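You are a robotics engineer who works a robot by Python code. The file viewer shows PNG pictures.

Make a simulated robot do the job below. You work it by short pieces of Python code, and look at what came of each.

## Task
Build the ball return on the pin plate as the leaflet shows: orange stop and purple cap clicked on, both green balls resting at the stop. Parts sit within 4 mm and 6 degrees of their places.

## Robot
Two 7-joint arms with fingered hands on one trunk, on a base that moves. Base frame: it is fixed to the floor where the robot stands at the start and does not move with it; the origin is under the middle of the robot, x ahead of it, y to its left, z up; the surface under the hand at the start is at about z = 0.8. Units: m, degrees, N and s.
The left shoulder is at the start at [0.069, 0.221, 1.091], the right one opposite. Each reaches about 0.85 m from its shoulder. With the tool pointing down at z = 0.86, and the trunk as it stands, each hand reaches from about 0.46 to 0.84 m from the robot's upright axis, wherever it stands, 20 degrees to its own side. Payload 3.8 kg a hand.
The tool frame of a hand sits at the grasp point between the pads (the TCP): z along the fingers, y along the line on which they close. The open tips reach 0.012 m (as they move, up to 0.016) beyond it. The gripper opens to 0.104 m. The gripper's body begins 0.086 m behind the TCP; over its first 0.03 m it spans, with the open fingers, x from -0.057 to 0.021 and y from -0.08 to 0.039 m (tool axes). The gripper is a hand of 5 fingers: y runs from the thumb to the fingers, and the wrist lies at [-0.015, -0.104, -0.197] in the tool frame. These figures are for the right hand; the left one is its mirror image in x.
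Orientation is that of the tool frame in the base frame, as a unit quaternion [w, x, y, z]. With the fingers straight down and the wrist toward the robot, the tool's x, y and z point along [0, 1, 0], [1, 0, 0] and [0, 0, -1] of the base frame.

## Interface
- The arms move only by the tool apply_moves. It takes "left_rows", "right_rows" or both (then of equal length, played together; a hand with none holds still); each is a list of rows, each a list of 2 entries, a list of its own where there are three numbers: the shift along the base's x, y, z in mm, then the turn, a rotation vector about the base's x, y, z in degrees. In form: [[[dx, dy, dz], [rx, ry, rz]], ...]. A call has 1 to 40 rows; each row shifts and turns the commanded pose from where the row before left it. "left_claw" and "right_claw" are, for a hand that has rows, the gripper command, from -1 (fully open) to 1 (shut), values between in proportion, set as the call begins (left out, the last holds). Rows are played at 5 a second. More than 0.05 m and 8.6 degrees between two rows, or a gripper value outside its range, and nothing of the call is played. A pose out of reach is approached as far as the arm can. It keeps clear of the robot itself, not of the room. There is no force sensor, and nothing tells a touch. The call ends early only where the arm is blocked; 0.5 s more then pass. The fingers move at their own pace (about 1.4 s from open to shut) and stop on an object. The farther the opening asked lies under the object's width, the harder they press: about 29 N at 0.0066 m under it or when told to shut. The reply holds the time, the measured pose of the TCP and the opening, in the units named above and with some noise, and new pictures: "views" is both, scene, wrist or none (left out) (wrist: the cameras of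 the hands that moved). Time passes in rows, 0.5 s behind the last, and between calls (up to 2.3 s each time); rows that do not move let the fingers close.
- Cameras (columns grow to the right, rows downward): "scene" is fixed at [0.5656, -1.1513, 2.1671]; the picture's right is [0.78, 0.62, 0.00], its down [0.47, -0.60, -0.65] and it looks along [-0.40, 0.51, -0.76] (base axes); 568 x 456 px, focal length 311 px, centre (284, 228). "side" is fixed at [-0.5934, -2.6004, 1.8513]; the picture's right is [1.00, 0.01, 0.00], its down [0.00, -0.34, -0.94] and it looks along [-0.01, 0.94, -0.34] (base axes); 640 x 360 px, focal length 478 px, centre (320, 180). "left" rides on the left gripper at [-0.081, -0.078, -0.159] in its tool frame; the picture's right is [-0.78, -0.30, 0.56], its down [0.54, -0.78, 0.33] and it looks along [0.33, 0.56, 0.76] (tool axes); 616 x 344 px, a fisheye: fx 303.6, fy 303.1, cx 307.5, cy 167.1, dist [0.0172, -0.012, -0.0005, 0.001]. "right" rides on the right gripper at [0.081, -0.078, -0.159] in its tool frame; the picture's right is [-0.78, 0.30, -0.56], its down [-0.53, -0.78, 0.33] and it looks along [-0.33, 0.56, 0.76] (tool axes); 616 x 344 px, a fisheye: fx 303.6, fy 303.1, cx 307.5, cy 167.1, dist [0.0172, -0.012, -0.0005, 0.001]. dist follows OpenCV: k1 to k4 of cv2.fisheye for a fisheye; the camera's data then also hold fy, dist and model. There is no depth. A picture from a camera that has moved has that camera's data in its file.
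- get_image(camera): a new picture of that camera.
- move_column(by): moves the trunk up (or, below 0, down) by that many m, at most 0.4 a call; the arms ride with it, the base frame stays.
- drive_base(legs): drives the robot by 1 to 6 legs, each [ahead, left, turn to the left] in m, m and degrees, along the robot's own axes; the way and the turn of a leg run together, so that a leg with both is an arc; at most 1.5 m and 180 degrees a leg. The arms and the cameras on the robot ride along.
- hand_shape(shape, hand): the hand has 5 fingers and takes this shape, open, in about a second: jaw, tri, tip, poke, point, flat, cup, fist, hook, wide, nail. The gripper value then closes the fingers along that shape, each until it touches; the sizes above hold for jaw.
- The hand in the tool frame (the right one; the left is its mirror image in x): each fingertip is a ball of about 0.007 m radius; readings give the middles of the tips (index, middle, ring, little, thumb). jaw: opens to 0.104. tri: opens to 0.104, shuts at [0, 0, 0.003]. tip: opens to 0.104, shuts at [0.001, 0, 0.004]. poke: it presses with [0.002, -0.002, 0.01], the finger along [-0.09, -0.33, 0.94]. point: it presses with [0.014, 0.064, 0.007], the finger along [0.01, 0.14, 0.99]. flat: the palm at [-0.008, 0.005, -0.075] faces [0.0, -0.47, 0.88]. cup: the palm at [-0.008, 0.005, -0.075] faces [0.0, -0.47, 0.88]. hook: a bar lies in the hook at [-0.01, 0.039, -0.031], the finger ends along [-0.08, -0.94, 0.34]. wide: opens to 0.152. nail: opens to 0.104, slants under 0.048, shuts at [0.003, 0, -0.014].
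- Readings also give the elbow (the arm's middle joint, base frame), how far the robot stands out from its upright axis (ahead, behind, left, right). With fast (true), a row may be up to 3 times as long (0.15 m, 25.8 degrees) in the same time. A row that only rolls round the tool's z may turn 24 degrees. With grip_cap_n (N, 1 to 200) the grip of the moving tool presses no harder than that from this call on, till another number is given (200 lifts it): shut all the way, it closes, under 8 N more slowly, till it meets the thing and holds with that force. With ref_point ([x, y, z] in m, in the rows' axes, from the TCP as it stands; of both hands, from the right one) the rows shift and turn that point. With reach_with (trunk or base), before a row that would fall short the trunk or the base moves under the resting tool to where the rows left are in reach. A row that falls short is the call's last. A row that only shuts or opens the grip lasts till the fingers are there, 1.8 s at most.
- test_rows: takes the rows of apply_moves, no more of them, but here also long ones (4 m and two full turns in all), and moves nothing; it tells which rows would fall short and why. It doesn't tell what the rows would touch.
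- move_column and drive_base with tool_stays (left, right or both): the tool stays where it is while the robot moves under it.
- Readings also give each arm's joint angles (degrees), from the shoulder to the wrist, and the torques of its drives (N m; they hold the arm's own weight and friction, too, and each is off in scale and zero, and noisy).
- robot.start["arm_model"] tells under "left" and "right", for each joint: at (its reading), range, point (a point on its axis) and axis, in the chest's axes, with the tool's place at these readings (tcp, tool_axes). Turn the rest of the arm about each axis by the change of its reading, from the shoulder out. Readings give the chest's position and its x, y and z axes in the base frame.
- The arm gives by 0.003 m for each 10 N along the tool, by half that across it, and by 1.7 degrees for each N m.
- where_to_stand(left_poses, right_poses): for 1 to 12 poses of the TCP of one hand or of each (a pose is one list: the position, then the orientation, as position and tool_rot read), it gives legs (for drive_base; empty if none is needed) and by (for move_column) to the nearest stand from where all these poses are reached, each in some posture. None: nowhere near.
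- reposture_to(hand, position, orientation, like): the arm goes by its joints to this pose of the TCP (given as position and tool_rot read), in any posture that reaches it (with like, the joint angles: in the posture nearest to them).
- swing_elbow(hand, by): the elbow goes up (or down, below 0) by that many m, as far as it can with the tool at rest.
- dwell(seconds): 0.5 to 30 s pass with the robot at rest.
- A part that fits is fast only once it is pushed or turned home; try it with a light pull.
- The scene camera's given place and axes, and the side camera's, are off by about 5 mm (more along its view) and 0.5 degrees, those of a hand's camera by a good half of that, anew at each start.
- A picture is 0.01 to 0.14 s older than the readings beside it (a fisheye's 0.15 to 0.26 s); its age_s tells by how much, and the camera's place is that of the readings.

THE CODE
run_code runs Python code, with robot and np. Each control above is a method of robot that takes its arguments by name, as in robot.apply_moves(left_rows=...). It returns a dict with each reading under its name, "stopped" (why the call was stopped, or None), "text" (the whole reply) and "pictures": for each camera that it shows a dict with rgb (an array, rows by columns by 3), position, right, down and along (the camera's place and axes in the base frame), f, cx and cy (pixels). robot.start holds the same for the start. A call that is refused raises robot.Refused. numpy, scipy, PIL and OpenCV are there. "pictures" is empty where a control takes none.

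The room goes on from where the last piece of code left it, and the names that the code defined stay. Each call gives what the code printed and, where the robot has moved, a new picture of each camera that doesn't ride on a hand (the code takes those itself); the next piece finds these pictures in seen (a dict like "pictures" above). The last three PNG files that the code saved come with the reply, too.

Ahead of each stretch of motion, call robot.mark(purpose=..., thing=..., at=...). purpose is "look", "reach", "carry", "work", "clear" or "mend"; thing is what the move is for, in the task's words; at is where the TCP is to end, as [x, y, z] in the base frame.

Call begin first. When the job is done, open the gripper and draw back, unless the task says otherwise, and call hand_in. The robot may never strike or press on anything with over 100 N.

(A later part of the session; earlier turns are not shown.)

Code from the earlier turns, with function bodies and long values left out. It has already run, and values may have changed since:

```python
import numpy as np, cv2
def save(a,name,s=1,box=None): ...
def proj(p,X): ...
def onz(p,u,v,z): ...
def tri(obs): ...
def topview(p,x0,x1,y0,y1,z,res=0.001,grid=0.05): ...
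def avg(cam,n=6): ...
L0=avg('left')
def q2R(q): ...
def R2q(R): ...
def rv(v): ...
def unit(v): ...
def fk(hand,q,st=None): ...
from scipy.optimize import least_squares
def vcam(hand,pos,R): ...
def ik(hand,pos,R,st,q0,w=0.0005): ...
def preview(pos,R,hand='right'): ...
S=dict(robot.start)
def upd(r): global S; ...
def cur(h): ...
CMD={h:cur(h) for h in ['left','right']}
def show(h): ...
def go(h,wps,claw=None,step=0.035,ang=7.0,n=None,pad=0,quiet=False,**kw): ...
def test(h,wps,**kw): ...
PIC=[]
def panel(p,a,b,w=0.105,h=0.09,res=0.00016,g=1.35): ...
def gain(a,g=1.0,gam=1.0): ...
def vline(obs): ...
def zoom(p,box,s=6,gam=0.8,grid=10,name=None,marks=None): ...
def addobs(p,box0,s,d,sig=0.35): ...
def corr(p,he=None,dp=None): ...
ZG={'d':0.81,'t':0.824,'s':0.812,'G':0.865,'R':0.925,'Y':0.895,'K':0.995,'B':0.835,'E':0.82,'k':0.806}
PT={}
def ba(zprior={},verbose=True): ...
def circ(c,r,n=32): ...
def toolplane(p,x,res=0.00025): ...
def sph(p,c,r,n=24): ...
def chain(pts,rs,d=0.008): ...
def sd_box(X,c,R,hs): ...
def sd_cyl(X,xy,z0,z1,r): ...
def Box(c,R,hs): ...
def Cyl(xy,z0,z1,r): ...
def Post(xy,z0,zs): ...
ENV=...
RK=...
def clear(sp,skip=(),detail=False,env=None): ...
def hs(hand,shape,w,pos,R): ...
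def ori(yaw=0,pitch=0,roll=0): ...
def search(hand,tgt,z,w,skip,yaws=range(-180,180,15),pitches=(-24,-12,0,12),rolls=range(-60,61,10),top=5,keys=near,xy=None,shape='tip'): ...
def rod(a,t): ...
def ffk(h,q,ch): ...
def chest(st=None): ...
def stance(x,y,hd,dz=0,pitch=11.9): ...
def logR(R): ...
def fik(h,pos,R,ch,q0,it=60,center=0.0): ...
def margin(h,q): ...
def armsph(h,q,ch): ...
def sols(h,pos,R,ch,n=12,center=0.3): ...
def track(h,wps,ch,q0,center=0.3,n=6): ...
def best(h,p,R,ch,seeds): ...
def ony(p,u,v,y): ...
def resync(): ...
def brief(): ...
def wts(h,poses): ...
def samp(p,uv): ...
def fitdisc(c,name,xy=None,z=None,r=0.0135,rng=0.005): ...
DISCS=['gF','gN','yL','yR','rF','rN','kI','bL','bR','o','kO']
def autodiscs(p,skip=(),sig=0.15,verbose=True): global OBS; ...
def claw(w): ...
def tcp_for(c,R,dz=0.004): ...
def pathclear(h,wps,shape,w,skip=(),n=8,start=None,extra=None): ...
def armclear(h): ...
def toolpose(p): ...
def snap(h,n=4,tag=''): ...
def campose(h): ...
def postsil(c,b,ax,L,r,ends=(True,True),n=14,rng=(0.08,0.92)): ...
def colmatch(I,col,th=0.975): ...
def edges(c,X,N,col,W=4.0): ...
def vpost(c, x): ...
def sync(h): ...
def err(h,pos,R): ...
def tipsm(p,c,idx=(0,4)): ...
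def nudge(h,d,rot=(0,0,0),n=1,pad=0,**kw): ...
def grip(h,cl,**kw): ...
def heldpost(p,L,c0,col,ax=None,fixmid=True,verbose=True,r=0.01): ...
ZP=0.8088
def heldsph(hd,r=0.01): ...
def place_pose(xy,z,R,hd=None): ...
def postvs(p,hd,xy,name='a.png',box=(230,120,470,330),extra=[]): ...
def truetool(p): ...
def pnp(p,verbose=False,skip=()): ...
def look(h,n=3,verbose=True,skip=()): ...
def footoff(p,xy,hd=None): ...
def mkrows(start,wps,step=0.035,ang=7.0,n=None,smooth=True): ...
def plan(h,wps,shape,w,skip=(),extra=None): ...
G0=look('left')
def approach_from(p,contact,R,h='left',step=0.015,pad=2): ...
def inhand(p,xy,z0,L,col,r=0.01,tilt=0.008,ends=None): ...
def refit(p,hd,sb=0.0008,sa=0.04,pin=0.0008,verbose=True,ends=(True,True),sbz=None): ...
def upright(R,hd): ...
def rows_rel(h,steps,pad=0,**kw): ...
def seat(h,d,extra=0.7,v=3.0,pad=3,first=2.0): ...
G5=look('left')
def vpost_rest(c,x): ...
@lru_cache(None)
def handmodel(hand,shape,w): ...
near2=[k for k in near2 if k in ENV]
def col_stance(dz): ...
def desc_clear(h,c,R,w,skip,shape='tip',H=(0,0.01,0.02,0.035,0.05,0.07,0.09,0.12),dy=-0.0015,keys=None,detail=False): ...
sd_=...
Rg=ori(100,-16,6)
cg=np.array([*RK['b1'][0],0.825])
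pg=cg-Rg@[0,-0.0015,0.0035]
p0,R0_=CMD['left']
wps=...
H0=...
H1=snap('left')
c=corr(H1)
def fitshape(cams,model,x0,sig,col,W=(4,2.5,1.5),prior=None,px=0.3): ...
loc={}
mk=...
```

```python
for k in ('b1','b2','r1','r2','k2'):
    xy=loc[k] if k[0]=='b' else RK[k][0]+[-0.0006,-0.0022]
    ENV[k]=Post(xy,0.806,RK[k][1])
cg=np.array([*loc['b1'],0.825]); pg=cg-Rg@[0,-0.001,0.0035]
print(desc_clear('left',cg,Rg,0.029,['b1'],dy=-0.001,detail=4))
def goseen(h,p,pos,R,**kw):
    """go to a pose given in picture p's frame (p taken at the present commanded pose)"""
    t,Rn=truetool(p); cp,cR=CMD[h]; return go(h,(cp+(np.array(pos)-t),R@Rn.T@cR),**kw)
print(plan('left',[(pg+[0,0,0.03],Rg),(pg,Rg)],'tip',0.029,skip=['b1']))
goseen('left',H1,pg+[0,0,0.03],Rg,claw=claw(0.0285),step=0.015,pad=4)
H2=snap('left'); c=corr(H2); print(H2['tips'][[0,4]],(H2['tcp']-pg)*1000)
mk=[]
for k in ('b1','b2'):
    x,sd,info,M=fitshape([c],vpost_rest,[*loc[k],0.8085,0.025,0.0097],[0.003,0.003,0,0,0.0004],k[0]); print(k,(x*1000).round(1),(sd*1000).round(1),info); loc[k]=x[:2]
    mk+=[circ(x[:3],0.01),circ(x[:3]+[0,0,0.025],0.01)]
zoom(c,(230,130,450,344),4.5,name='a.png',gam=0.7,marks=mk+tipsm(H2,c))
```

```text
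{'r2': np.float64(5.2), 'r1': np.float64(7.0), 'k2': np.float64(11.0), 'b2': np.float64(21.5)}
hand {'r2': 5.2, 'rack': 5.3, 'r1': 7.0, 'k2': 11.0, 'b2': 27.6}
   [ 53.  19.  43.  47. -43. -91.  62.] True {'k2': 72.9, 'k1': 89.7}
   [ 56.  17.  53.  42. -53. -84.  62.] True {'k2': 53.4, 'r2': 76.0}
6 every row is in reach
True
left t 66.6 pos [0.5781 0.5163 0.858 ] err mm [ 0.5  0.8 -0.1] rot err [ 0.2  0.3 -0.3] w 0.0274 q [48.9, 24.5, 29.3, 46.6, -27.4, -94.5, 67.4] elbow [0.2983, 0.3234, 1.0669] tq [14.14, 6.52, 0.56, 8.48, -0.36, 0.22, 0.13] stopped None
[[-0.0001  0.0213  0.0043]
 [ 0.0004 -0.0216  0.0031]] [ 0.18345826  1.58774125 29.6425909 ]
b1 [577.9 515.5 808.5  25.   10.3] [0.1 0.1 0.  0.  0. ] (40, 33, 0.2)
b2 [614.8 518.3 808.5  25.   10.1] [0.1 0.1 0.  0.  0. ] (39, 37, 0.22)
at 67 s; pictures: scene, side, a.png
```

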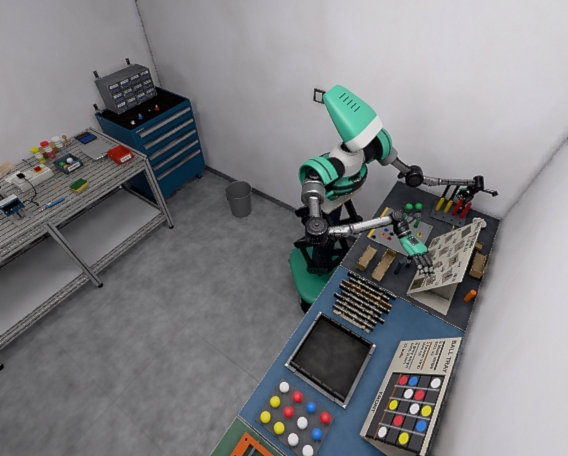

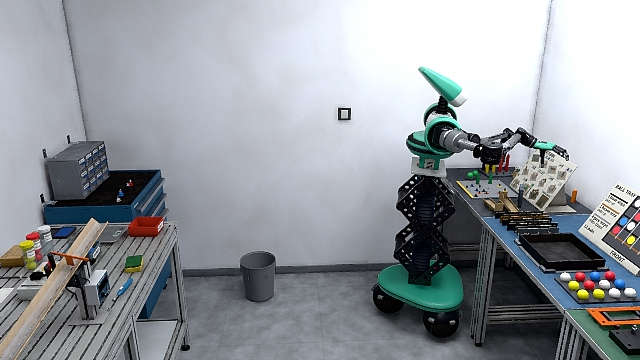

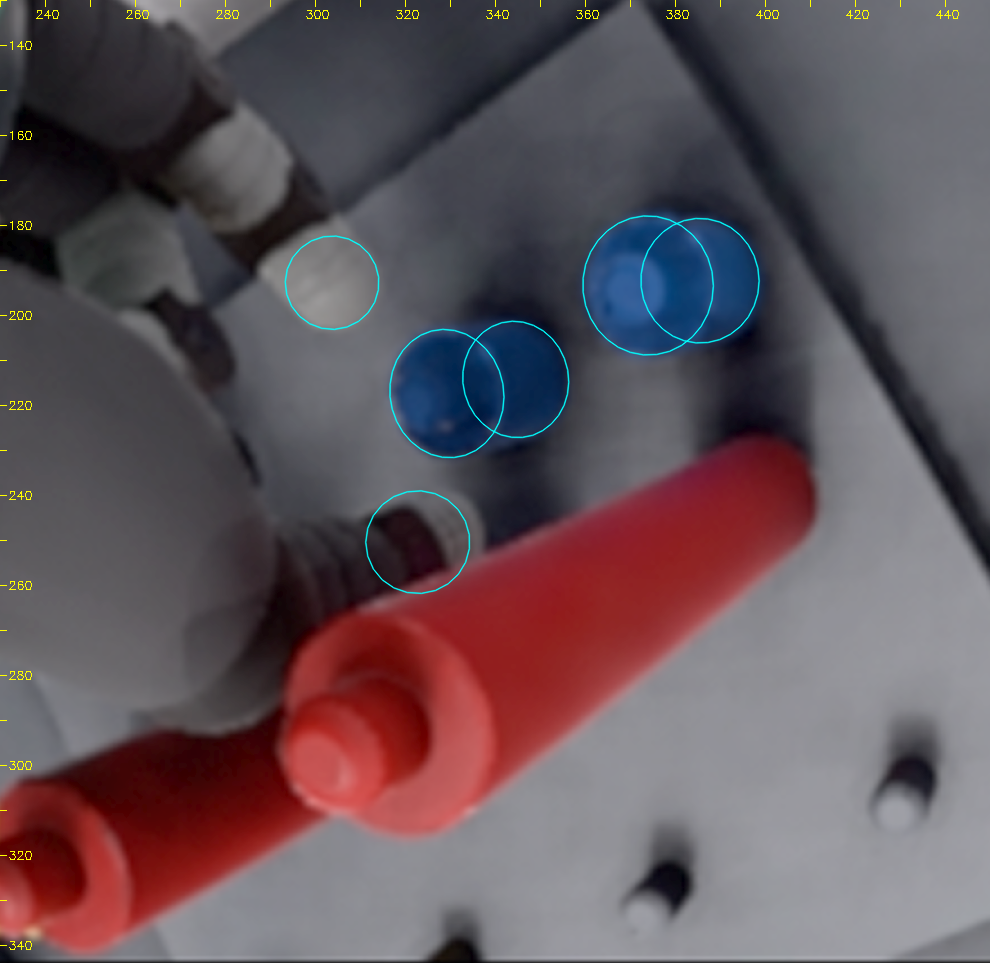

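```python
cg=np.array([*loc['b1'],0.825]); pg=cg-Rg@[0,-0.0007,0.0035]
goseen('left',H2,pg,Rg,step=0.008,pad=3)
H3=snap('left'); c=corr(H3); print((H3['tcp']-pg)*1000)
h0=inhand(H3,loc['b1'],0.8085,0.025,'b')
t,R=truetool(H3); f=t+R@h0['b']
zoom(c,(250,150,410,290),6,name='a.png',gam=0.6,marks=[circ(f,0.01),circ(f+[0,0,0.025],0.01)]+tipsm(H3,c))
```

```text
left t 68.5 pos [0.5779 0.5171 0.8277] err mm [ 0.1  1.5 -0.8] rot err [-0.   0.3 -0. ] w 0.0275 q [49.2, 25.1, 29.7, 40.6, -27.1, -89.6, 69.8] elbow [0.3001, 0.3246, 1.0679] tq [14.44, 7.22, -0.02, 7.17, -0.38, 0.31, 0.16] stopped None
[-0.49171668  0.14303432  0.07086468]
   fit [577.6 515.4 808.5  25.   10.    5.6  -8.3] (38, 34, 0.26) foot in tool [-1.7  3.6 19.4] axis-pinch mm [-0.3 -0.9  0.2]
at 69 s; pictures: scene, side, a.png
```

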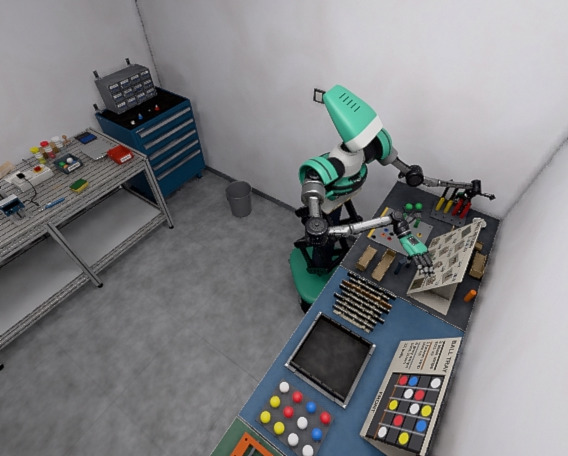

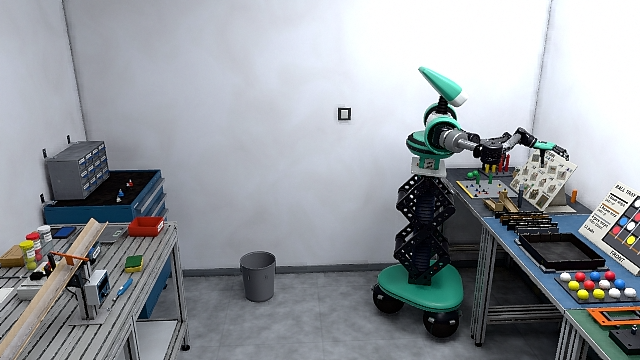

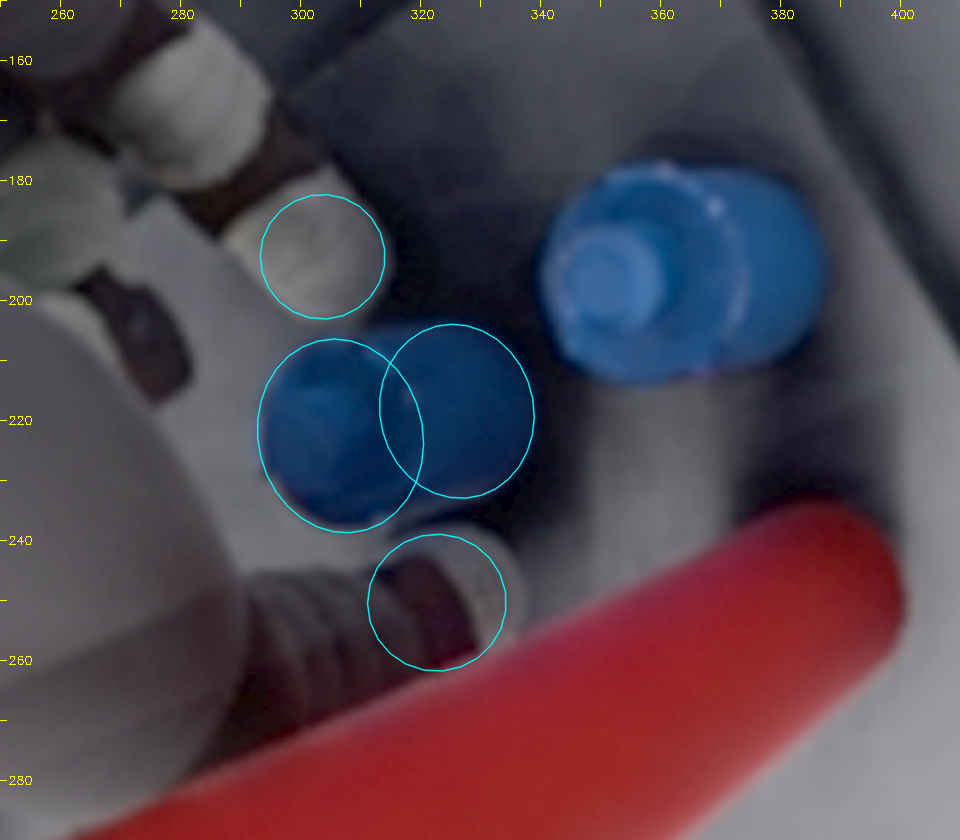

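```python
grip('left',1,grip_cap_n=7)
H4=snap('left'); c=corr(H4)
held=refit(H4,h0,sb=0.002,sa=0.15,sbz=0.001)
def drawheld(p,hd,box=(250,150,410,290),s=6,name='a.png',gam=0.6,extra=[]):
    c=corr(p); t,R=truetool(p); f=t+R@hd['b']; a=R@hd['ax']; e1=unit(np.cross(a,[1,0,0])); e2=np.cross(a,e1); u=np.linspace(0,2*np.pi,32)[:,None]; ring=np.cos(u)*e1+np.sin(u)*e2; r=hd.get('r',0.01)
    return zoom(c,box,s,name=name,gam=gam,marks=[f+r*ring,f+a*hd['L']+r*ring,f+a*(hd['L']+0.011)+0.003*ring]+extra)
drawheld(H4,held)
```

```text
grip 0.0182 [[-0.0006, 0.0162, 0.0042], [0.0082, -0.0023, -0.052], [0.0248, -0.0067, -0.06], [0.0357, -0.008, -0.0665], [-0.0002, -0.0139, 0.0032]] None
   refit n 36 med px 0.45 foot [-2.   6.5 17.6] change [ -0.5  -3.3   0.9  25.2 -52.2  -1. ] axis-pinch [ 0.2  1.8 -0.4] world tilt [-1.6  2.2]
at 70 s; pictures: scene, side, a.png
```

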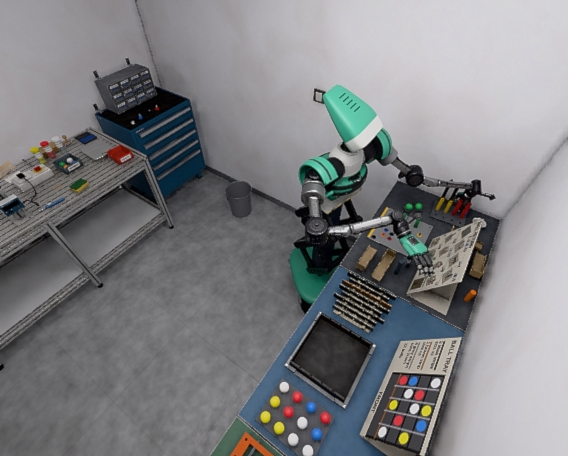

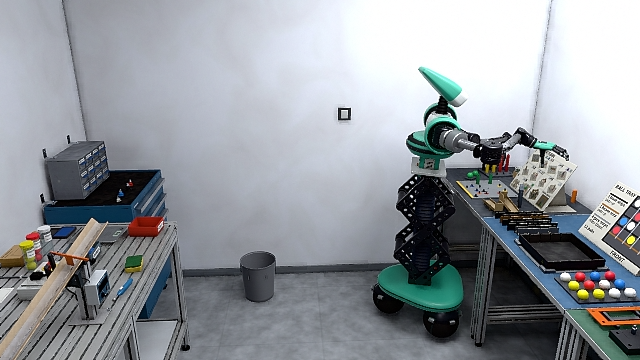

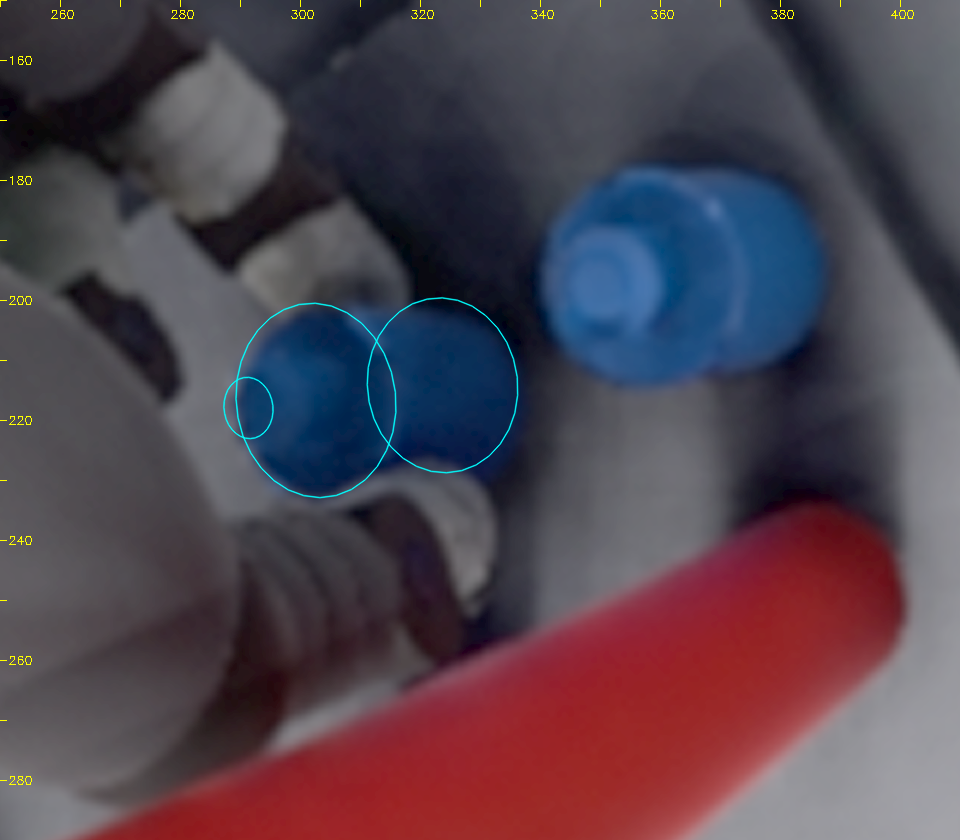

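```python
def occl(p,c,uv,grow=0.0025):
    t,R=truetool(p); tips=p['tips']; th=tips[4]; w=max(0.0,tips[0,1]-tips[4,1]-0.014)
    hm=handmodel(p['hand'],'tip',round(w,3)); m=hm[(np.abs(hm[:,0])<1e-6)&(hm[:,1]<0)&(hm[:,2]>-0.1)].copy()
    m[:,:3]+=np.clip((m[:,2:3]+0.07)/0.07,0,1)*(th-m[-1,:3]); m=np.vstack([m,[*(th+[0,0,0.003]),0.007]])
    out=np.zeros(len(uv),bool)
    for s_ in m:
        X=t+R@s_[:3]; out|=np.linalg.norm(uv-proj(c,X),axis=1)<(s_[3]+grow)/np.linalg.norm(X-c['position'])*305
    return out
def refit(p,hd,sb=0.0008,sa=0.04,pin=0.0008,verbose=True,ends=(True,True),sbz=None,Ws=(5,3,1.5)):
    c=corr(p); t,R=truetool(p); mid=p['tips'][[0,4]].mean(0); a0=hd['ax']; e1=unit(np.cross(a0,[0,1,0])); e2=np.cross(a0,e1); r=hd.get('r',0.01)
    if 'mid' in hd: mid=hd['mid'](p)
    def un(x): return hd['b']+(x[0]*e1+x[1]*e2+x[2]*a0)/1000, unit(a0+x[3]*e1/1000+x[4]*e2/1000), r+x[5]/1000
    def sil(x): b,a,rr=un(x); return postsil(c,t+R@b,R@a,hd['L'],rr,ends)
    x=np.zeros(6)
    for W in Ws:
        e,n2,ok=edges(c,*sil(x),hd['col'],W); ok&=~occl(p,c,e)
        def f(x):
            b,a,rr=un(x); d=b+a*((mid-b)@a)-mid; q=(((proj(c,sil(x)[0])-e)*n2).sum(1))[ok]/0.35; q=np.sign(q)*2*np.sqrt(np.log1p((q/2)**2))
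            return np.r_[q,d/pin,x[:2]/1000/sb,x[2]/1000/(sbz or sb),x[3:5]/1000/sa,x[5]/0.2]
        s=least_squares(f,x+1e-3); x=s.x
    b,a,rr=un(x); o=dict(hd); o['b']=b; o['ax']=a; o['edges']=e[ok]
    if verbose: print('   refit n',ok.sum(),'med px',np.median(np.abs(s.fun[:ok.sum()])*0.35).round(2),'foot',(b*1000).round(1),'change',x.round(1),'axis-pinch',((b+a*((mid-b)@a)-mid)*1000).round(1),'world tilt',np.degrees((R@a)[:2]).round(1))
    return o
robot.mark(purpose='carry',thing='blue post',at=[*PT['bR'],0.83])
p0,R0_=CMD['left']
go('left',[(p0+[0,0.001,0.02],R0_,0.008),(p0+[0,0.002,0.11],R0_,0.02)],pad=1); del ENV['b1']
print(S['left_fingertips'])
H5=snap('left',6); held=refit(H5,h0,sb=0.003,sa=0.2,sbz=0.0015)
drawheld(H5,held,gam=0.55)
```

```text
left t 72.4 pos [0.578  0.5192 0.9366] err mm [ 0.2  1.6 -1.9] rot err [ 0.1  0.2 -0. ] w 0.017 q [52.7, 25.9, 27.8, 54.2, -28.3, -104.8, 62.7] elbow [0.3059, 0.3251, 1.0846] tq [14.38, 6.93, -0.01, 8.09, -0.33, 0.17, 0.04] stopped None
[[-0.0006, 0.0162, 0.0042], [0.0083, -0.0024, -0.0583], [0.0245, -0.0039, -0.0657], [0.0365, -0.0055, -0.0696], [-0.0006, -0.0137, 0.0032]]
   refit n 24 med px 0.18 foot [-1.8  4.9 18.4] change [ -0.2  -1.5   0.6 -29.1 -74.1   0.2] axis-pinch [-0.2  0.4 -0.1] world tilt [1.2 4. ]
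at 72 s; pictures: scene, side, a.png
```

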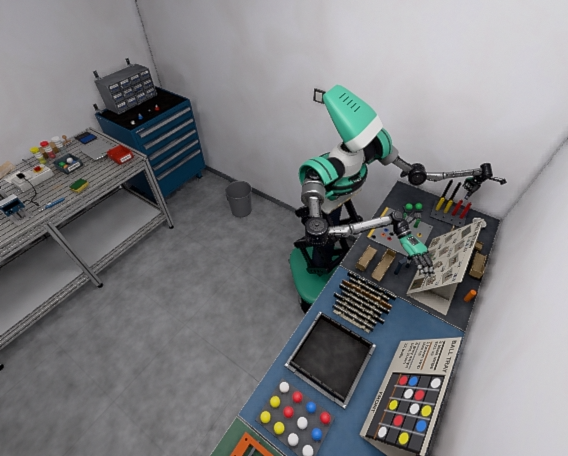

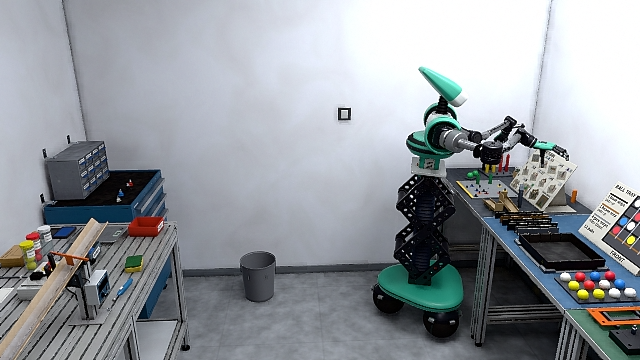

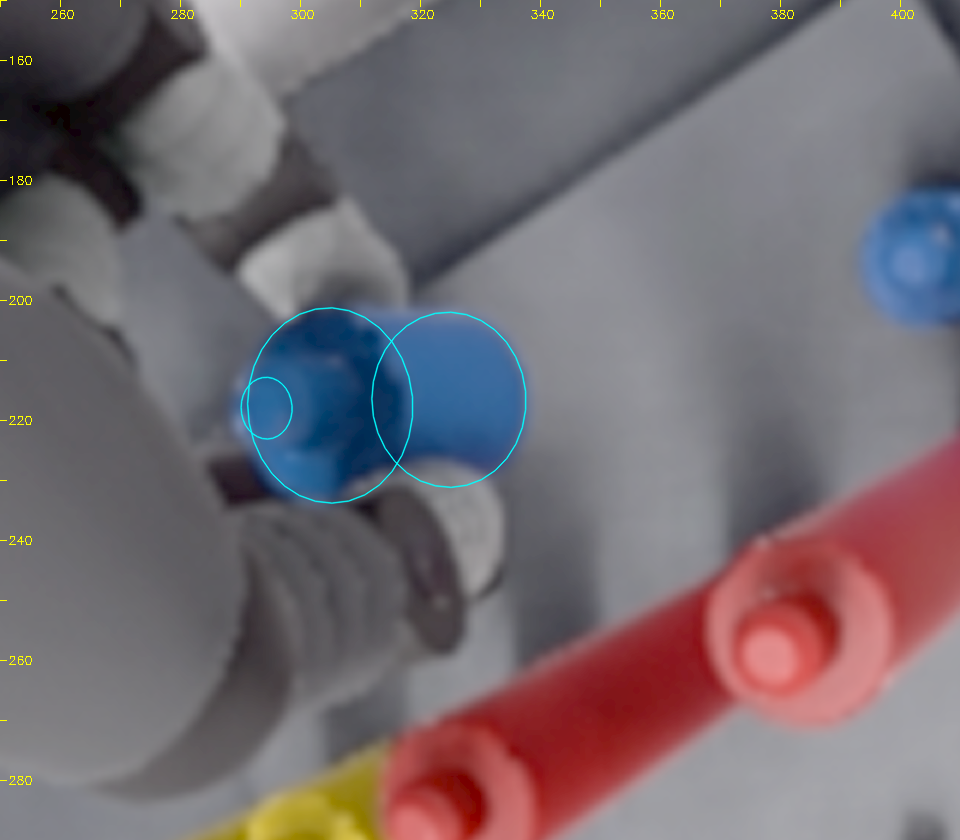

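```python
upd(robot.move_column(by=0.12)); brief(); sync('left'); sync('right')
ch=chest()
for y in (-70,-40,0,40,70):
    Rp=upright(rv([0,0,y-100])@CMD['left'][1],held); ph=place_pose(PT['bR'],ZG['d']+0.019,Rp)
    Rm=upright(rv([0,0,(y-100)/2])@CMD['left'][1],held)
    wps=[(np.array([0.53,0.40,1.04]),rv([0,0,-20])@CMD['left'][1]),(np.array([0.42,0.22,0.96]),Rm),(ph+[0,0,0.03],Rp,0.025),(ph,Rp,0.012)]
    print(y,[(q.round().astype(int).tolist(),ok) for q,ok in track('left',wps,ch,S['left_joint angles'])][-2:],pathclear('left',wps,'tip',0.02,extra=heldsph(held)))
```

```text
{'t': 74.5, 'stopped': None, 'robot x, y, heading': [0.0093, 0.0108, -10.3], 'chest position': [-0.0196, 0.0186, 1.3573], 'chest axes': [[0.9838, -0.1792, -0.0034], [0.1792, 0.9838, -0.0001], [0.0034, -0.0005, 1.0]], 'stands out': [0.656, 0.336, 0.665, 0.483], 'trunk travel left (down, up)': [-0.425, 0.031]}
left [0.5788, 0.5183, 1.0571] [-0.037, -0.08, 0.986, -0.141] [53.2, 26.3, 26.4, 47.3, -28.9, -101.4, 65.2] [0.3019, 0.3283, 1.2243] 0.017
right [0.5602, -0.2589, 1.2276] [0.2, 0.815, 0.527, 0.133] [82.0, 47.1, -81.2, 109.9, -157.6, 79.3, -99.9] [0.1639, -0.4353, 1.3299] 0.1038
-70 [([-13, 43, -28, 122, 34, -63, -22], True), ([-8, 46, -36, 117, 34, -56, -19], True)] {'plate': 17.9, 'bench': 26.9, 'wallL': 54.7, 'k2': 56.1, 'pgN': 65.5}
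-40 [([-19, 35, -26, 125, 13, -67, 8], True), ([-14, 41, -34, 120, 13, -61, 16], True)] {'plate': 17.9, 'bench': 26.9, 'wallL': 54.7, 'k2': 56.1, 'pgF': 65.6}
0 [([-22, 21, -25, 125, -11, -79, 41], True), ([-18, 27, -31, 119, -9, -76, 49], True)] {'plate': 17.9, 'bench': 26.9, 'wallL': 54.7, 'k2': 56.1, 'pgF': 63.6}
40 [([-22, 5, -23, 120, -29, -93, 68], True), ([-20, 8, -24, 114, -26, -90, 73], True)] {'plate': 17.9, 'bench': 26.9, 'wallL': 54.7, 'k2': 56.1, 'pgN': 58.8}
70 [([-19, -6, -19, 115, -36, -103, 89], True), ([-18, -3, -20, 109, -33, -99, 93], True)] {'plate': 17.9, 'bench': 26.9, 'wallL': 54.7, 'pgN': 56.0, 'k2': 56.1}
at 74 s; pictures: scene, side
```

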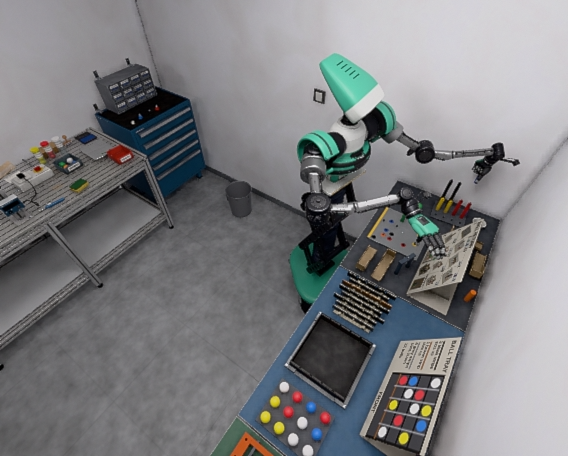

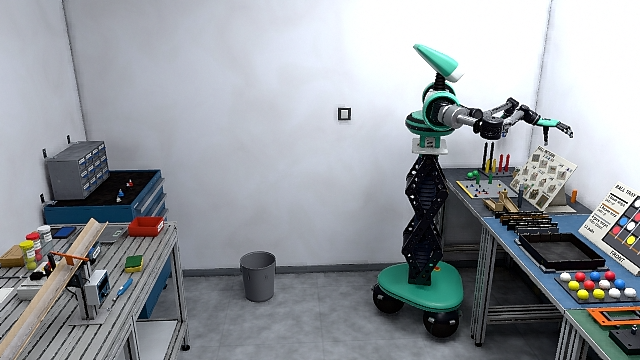

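```python
y=10
Rp=upright(rv([0,0,y-100])@CMD['left'][1],held); ph=place_pose(PT['bR'],ZG['d']+0.019,Rp)
Rm=upright(rv([0,0,-70])@CMD['left'][1],held)
wps=[(np.array([0.53,0.40,1.04]),rv([0,0,-25])@CMD['left'][1]),(np.array([0.39,0.20,0.95]),Rm),(ph+[0,0,0.025],Rp,0.03),(ph,Rp,0.012)]
if plan('left',wps,'tip',0.02,extra=heldsph(held)):
    go('left',wps,pad=5,ang=8)
    F1=look('left',5); held=refit(F1,held,sb=0.0008,sa=0.05,ends=(False,True)); d=footoff(F1,PT['bR'])
    drawheld(F1,held,box=(260,150,420,290),gam=0.55,extra=[circ([*PT['bR'],ZG['d']],0.0134),circ([*PT['bR'],ZG['d']+0.012],0.0045)])
    save(F1['rgb'],'b.png',1.5)
```

```text
hand {'plate': 17.9, 'bench': 26.9, 'wallL': 54.3, 'k2': 56.5, 'pgN': 58.3}
   [ 41.  -5.  42.  87. -49. -99.  32.] True {'wallL': 210.0, 'pgN': 216.5}
   [-11.   6.  -4. 124. -15. -97.  40.] True {'wallL': 229.1, 'pgN': 240.4}
   [-22.  18. -25. 123. -16. -82.  49.] True {'wallL': 174.2, 'pgN': 229.5}
   [-19.  23. -29. 118. -14. -79.  56.] True {'wallL': 158.9, 'pgN': 209.6}
21 every row is in reach
left t 79.7 pos [0.3009 0.115  0.8483] err mm [-1.8 -0.   2.3] rot err [0.3 0.1 0.1] w 0.0169 q [-23.6, 13.7, -23.4, 118.9, -18.6, -77.9, 47.3] elbow [-0.0222, 0.3025, 1.0831] tq [2.45, -0.94, 1.56, 8.74, -0.31, 0.43, 0.07] stopped None
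   pnp ['yL', 'yR', 'rF', 'rN', 'kI', 'bR', 'o', 'kO'] [ 1.39  1.47 -0.77 -0.28  0.03 -0.1 ] res 16.52
   refit n 13 med px 0.06 foot [-1.1  3.8 18.4] change [  0.8   1.    0.2 -21.7 -52.7  -0.1] axis-pinch [-0.   0.4 -0.1] world tilt [ 3.3 -1. ]
   foot-target mm [-5.  -1.2 20.2] tilt deg [ 3.3 -1. ]
at 80 s; pictures: scene, side, a.png, b.png
```

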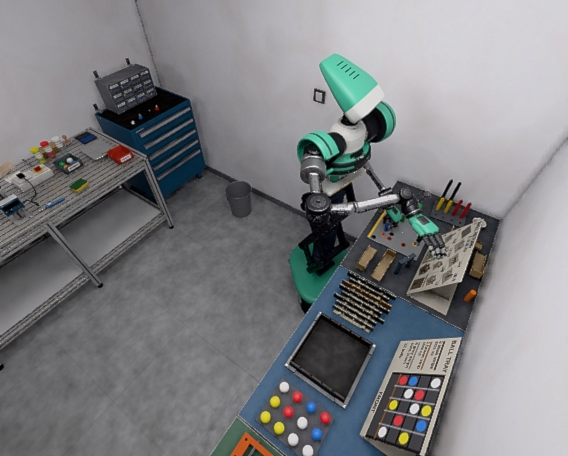

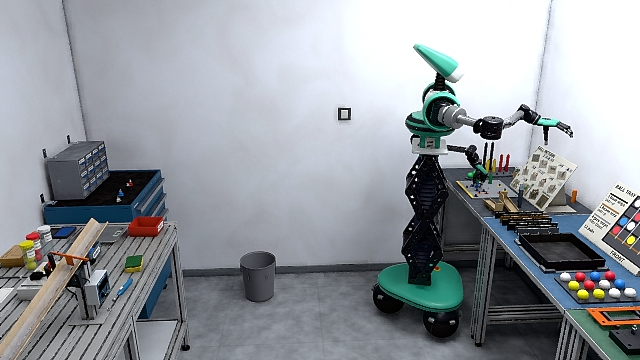

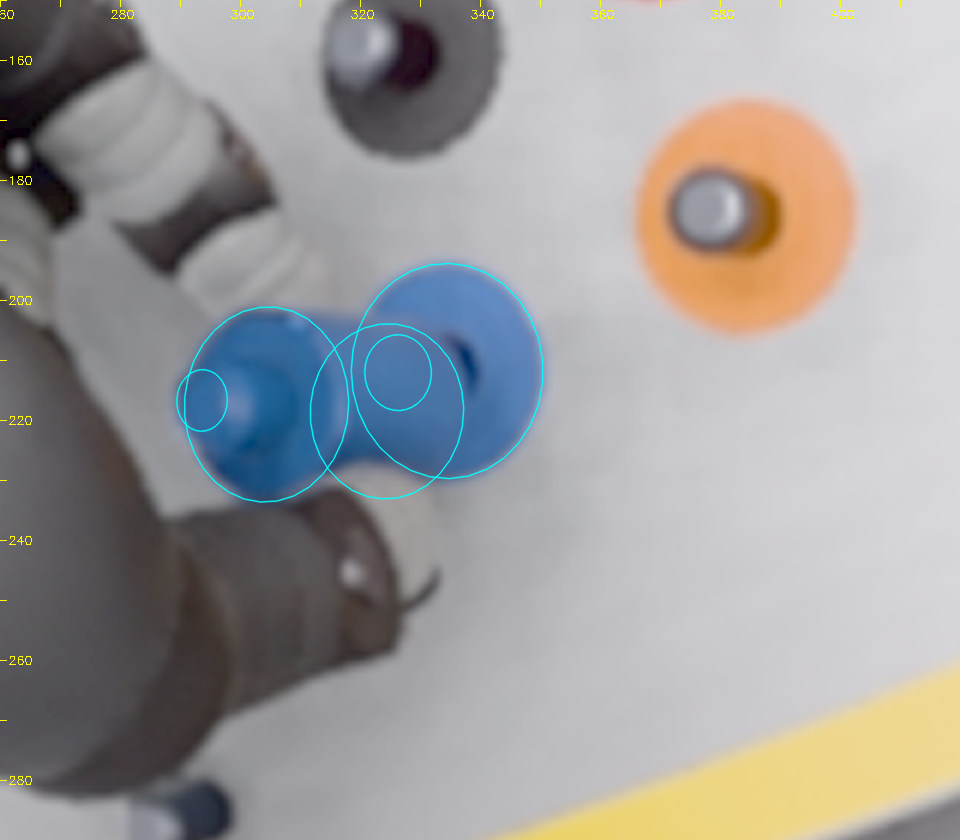

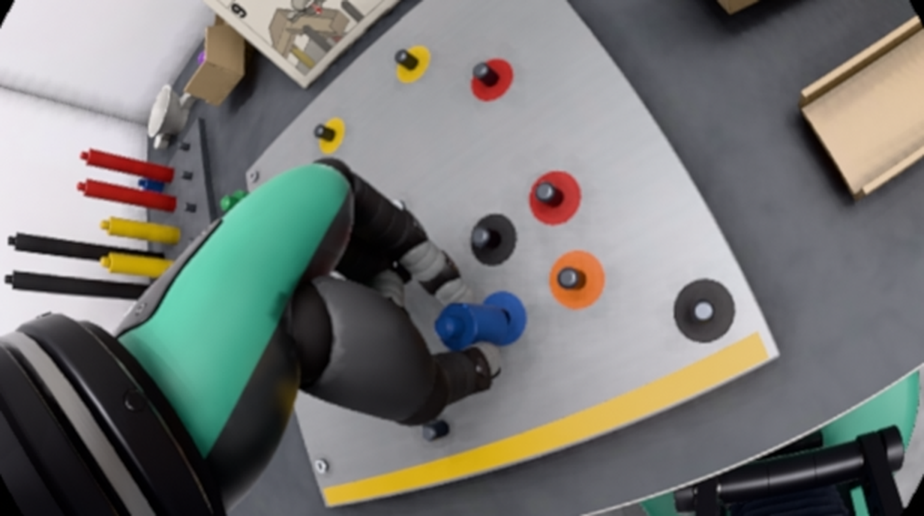

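```python
held=refit(H5,h0,sb=0.003,sa=0.2,sbz=0.0015)
F1['dp']=np.zeros(6); pnp(F1,True,skip=['kO']); PT['kO']=fitdisc(corr(F1),'kO')[0]; print(PT['kO'])
autodiscs(F1,skip=['bR'])
for p in (G5,G0): autodiscs(p,skip=['gF','gN'])
addobs(H1,(250,130),5,{'k_c4':(768,79)},0.5)
s=ba(zprior={'d':(0.808,5)})
for k in DISCS+['brF','brN']: print(k,PT[k].round(4))
held=refit(H5,inhand(H3,loc['b1'],0.8085,0.025,'b'),sb=0.003,sa=0.2,sbz=0.0015)
pnp(F1,True); d=footoff(F1,PT['bR'])
drawheld(F1,held,box=(260,150,420,290),gam=0.75,extra=[circ([*PT['bR'],ZG['d']],0.0134),circ([*PT['bR'],ZG['d']+0.012],0.0045)])
```

```text
refit n 24 med px 0.18 foot [-1.8  4.9 18.4] change [ -0.2  -1.5   0.6 -29.1 -74.1   0.2] axis-pinch [-0.2  0.4 -0.1] world tilt [1.2 4. ]
   pnp ['yL', 'yR', 'rF', 'rN', 'kI', 'bR', 'o'] [ 1.67  2.46 -0.05 -0.05 -0.03 -0.08] res 1.09
Traceback (most recent call last):
  File "code53", line 3, in <module>
    F1['dp']=np.zeros(6); pnp(F1,True,skip=['kO']); PT['kO']=fitdisc(corr(F1),'kO')[0]; print(PT['kO'])
                                                             ~~~~~~~~~~~~~~~~~~~~~~^^^
TypeError: 'NoneType' object is not subscriptable
at 80 s; pictures: none, as the robot has not moved
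```

```python
g=onz(corr(F1),704/1.5,311/1.5,ZG['d'])[:2]; PT['kO']=fitdisc(corr(F1),'kO',xy=g)[0]; print(PT['kO'])
autodiscs(F1,skip=['bR'])
for p in (G5,G0): autodiscs(p,skip=['gF','gN'])
addobs(H1,(250,130),5,{'k_c4':(768,79)},0.5)
s=ba(zprior={'d':(0.808,5)})
for k in DISCS+['brF','brN']: print(k,PT[k].round(4))
held=refit(H5,inhand(H3,loc['b1'],0.8085,0.025,'b'),sb=0.003,sa=0.2,sbz=0.0015)
pnp(F1,True); d=footoff(F1,PT['bR'])
drawheld(F1,held,box=(260,150,420,290),gam=0.75,extra=[circ([*PT['bR'],ZG['d']],0.0134),circ([*PT['bR'],ZG['d']+0.012],0.0045)])
```

```text
[0.27167543 0.02363087]
{'yL': ([-0.2, 0.0], 13.3, 40), 'yR': ([0.0, -0.1], 13.2, 41), 'rF': ([0.0, -0.1], 13.2, 41), 'rN': ([0.1, -0.0], 13.3, 42), 'kI': ([0.1, 0.0], 13.3, 43), 'o': ([-0.0, 0.1], 13.4, 48), 'kO': ([0.0, 0.0], 13.4, 48)}
{'yR': ([-0.1, 0.0], 13.3, 42), 'rF': ([-0.1, 0.0], 13.2, 42), 'rN': ([-0.0, -0.0], 13.3, 26), 'kI': ([0.1, -0.0], 13.3, 43), 'bL': ([-0.0, -0.0], 13.4, 41), 'bR': ([-0.0, -0.0], 13.3, 42)}
{'yL': ([-0.1, -0.0], 13.2, 41), 'yR': ([-0.1, -0.0], 13.3, 40), 'rF': ([-0.1, 0.1], 13.2, 30), 'rN': ([0.0, -0.1], 13.4, 29), 'kI': ([0.0, -0.0], 13.4, 43), 'bL': ([-0.0, 0.0], 13.4, 48), 'bR': ([0.0, 0.0], 13.3, 39), 'o': ([0.1, -0.0], 13.3, 27)}
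rms 0.4 HE L [ 1.96  2.42  5.68 -0.12  0.    0.07] R [-1.36 -1.02 -1.02 -0.07 -0.05 -0.07] sd [1.26 0.71 1.53 0.1  0.06 0.08 1.54 1.57 2.05 0.17 0.2  0.16]
{'E': (np.float64(0.8187), np.float64(2.4)), 'd': (np.float64(0.8071), np.float64(1.9)), 'k': (np.float64(0.8083), np.float64(2.1)), 's': (np.float64(0.8101), np.float64(2.0)), 't': (np.float64(0.8193), np.float64(1.9))}
gF [0.4277 0.2449]
gN [0.3475 0.239 ]
yL [0.4713 0.1978]
yR [0.4772 0.1178]
rF [0.43   0.0742]
rN [0.35   0.0683]
kI [0.3452 0.1062]
bL [0.3004 0.1953]
bR [0.3063 0.1154]
o [0.3095 0.0729]
kO [0.2746 0.0246]
brF [0.3424 0.1751]
brN [0.263  0.1689]
   fit [578.2 515.5 808.5  25.    9.9   5.5  -9.6] (38, 32, 0.26) foot in tool [-2.4  3.6 19.3] axis-pinch mm [-0.9 -0.9  0.2]
   refit n 24 med px 0.15 foot [-2.   5.2 18.8] change [  0.3  -1.6   0.1 -36.8 -64.5   0.1] axis-pinch [-0.4  0.4 -0.1] world tilt [1.7 3.4]
   pnp ['yL', 'yR', 'rF', 'rN', 'kI', 'bR', 'o', 'kO'] [ 0.28  0.43 -0.09 -0.02 -0.01 -0.03] res 0.33
   foot-target mm [-3.9 -2.1 20.5] tilt deg [-0.6 -0.8]
at 80 s; pictures: a.png
```

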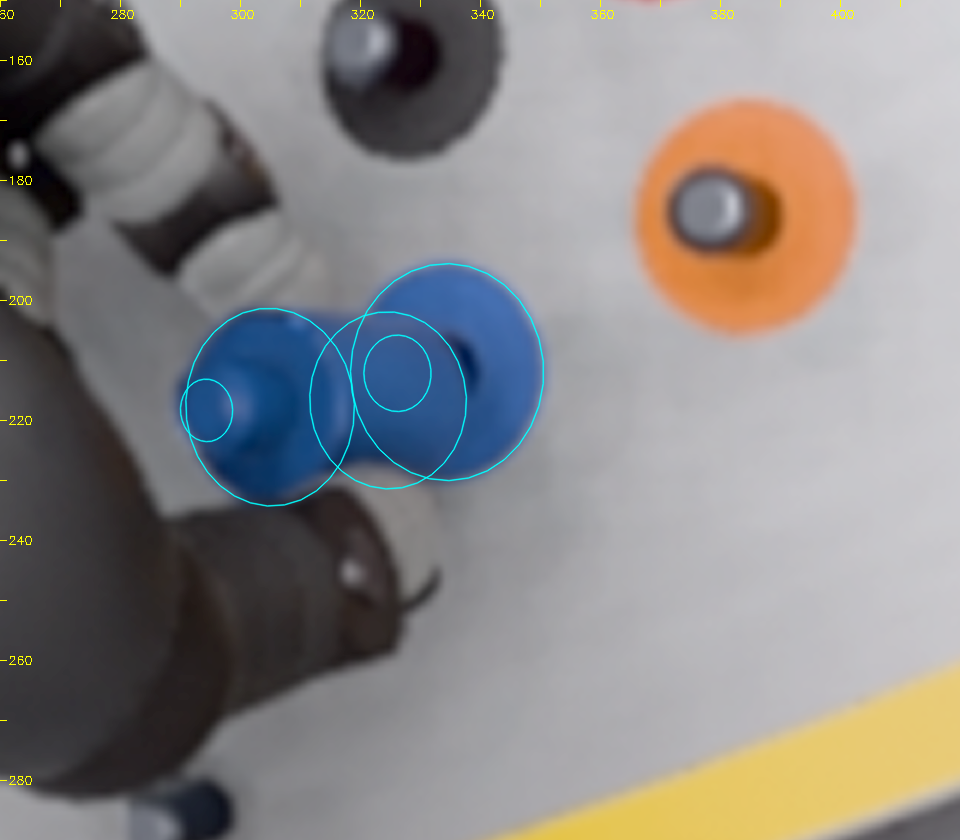

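```python
rows_rel('left',[[-d[0]/2,-d[1]/2,(15-d[2])/2]]*2,pad=4)
F2=look('left',4); d=footoff(F2,PT['bR'])
if np.hypot(d[0],d[1])<2.0:
    seat('left',d,first=1.0,extra=0.3,v=2.5)
    F3=look('left',4); d=footoff(F3,PT['bR']); print(S['left_fingertips'])
    drawheld(F3,held,box=(260,150,420,290),gam=0.75,extra=[circ([*PT['bR'],ZG['d']],0.0134)])
```

```text
pnp ['yL', 'yR', 'rF', 'rN', 'kI', 'bR', 'o', 'kO'] [ 0.78 -1.45 -0.58  0.15  0.02 -0.02] res 0.67
   foot-target mm [ 0.1  0.3 15.4] tilt deg [-0.6 -0.8]
   dtq [-0.44 -0.34  0.09 -1.09  0.16  0.01 -0.05]
   pnp ['yL', 'yR', 'rF', 'rN', 'kI', 'bR', 'o', 'kO'] [ 0.85 -0.42 -0.94  0.1   0.   -0.06] res 0.7
   foot-target mm [ 0.4 -0.4 -0.6] tilt deg [-0.6 -0.8]
[[0.0011, 0.0154, 0.0031], [0.0083, -0.0024, -0.0583], [0.0245, -0.0039, -0.0657], [0.0365, -0.0055, -0.0696], [-0.0001, -0.0149, 0.0032]]
at 83 s; pictures: scene, side, a.png
```

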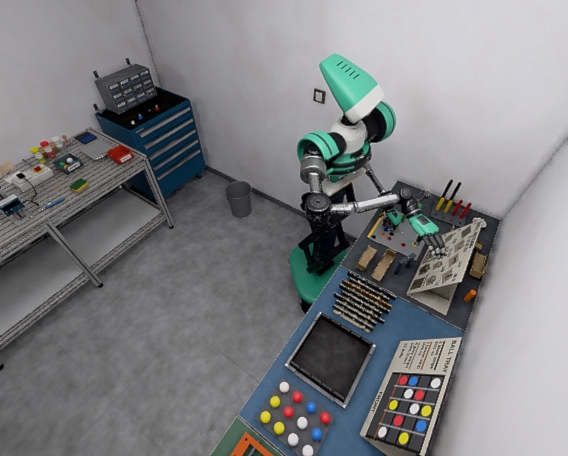

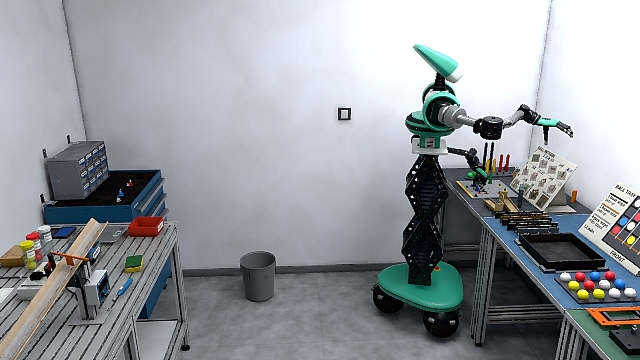

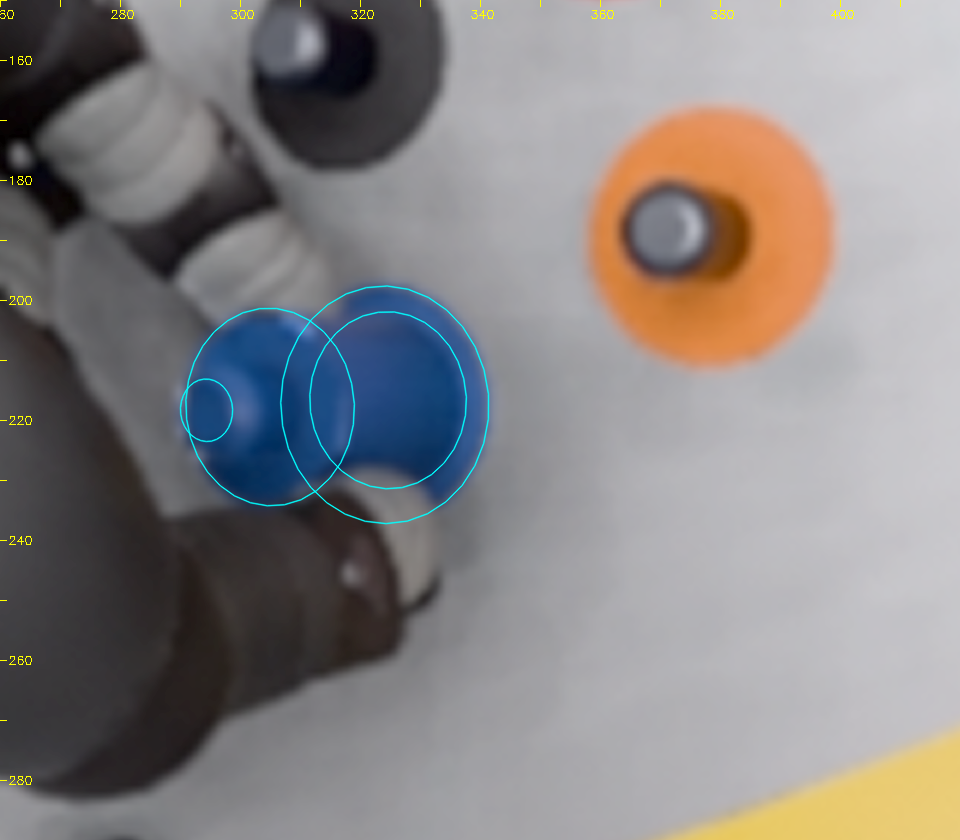

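```python
robot.mark(purpose='clear',thing='blue post',at=(CMD['left'][0]+[0,0,0.05]).tolist())
grip('left',claw(0.029)); ENV['pbR']=Post(PT['bR'],ZP,ZP+0.025)
for k,n in (('pgF','gF'),('pgN','gN')): ENV[k]=Post(PT[n],ZP,ZP+0.055)
a=zoom(corr(H0),(440,0,580,130),5,gam=1.0); b=zoom(corr(PIC[3]),(220,40,360,170),5,gam=1.0)
save(np.hstack([a,b]),'a.png')
```

```text
grip 0.029 [[0.0, 0.0231, 0.0043], [0.0095, -0.0041, -0.0482], [0.0249, -0.0071, -0.0571], [0.0366, -0.0083, -0.0628], [-0.0005, -0.0223, 0.0035]] None
at 85 s; pictures: scene, side, a.png
```

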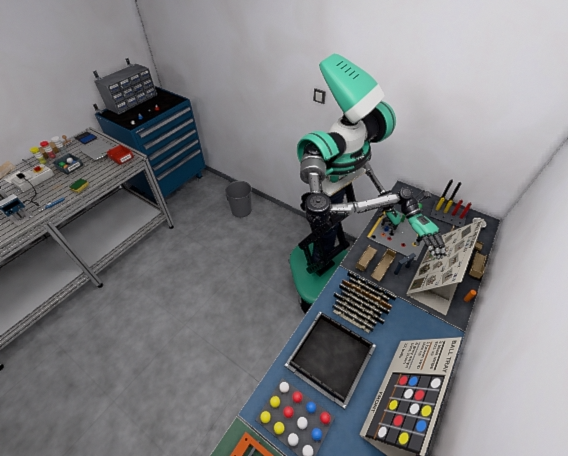

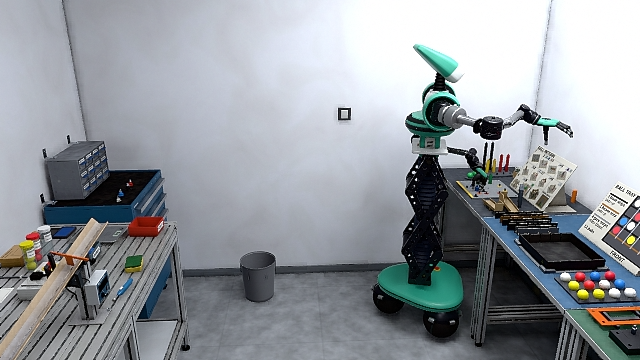

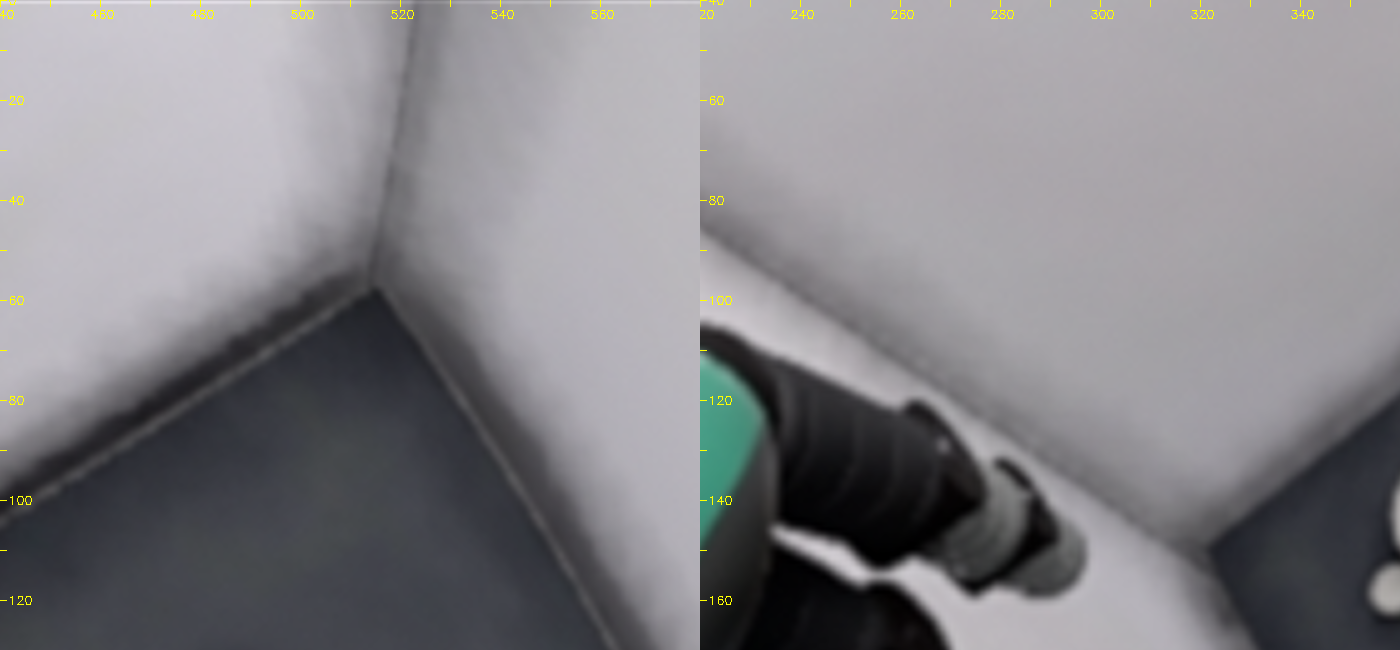

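```python
cH,cP,cL=corr(H0),corr(PIC[3]),corr(L0)
print(vline([(cH,440+415/5,10/5),(cH,440+383/5,215/5),(cP,220+5/5,40+232/5),(cP,220+380/5,40+476/5),(cL,60+122/4,0),(cL,60+560/4,293/4)]))
print(tri([(cH,440+377/5,287/5),(cP,220+510/5,40+552/5),(cL,60+853/4,466/4)]))
print([onz(cH,u,v,0.799).round(4) for u,v in [(440,104.5),(515.4,57.4),(563,129)]])
```

```text
(array([0.81048478, 0.63571893]), array([-0.0001,  0.0003, -0.0005,  0.004 , -0.0004, -0.0033]))
(array([0.80105592, 0.62146064, 0.78952867]), [array([0.6, 0.7]), array([-0.4,  0.5]), array([ 0.1, -0.4])])
[array([0.6759, 0.6117, 0.799 ]), array([0.7979, 0.6198, 0.799 ]), array([0.8076, 0.5123, 0.799 ])]
at 85 s; pictures: none, as the robot has not moved
```

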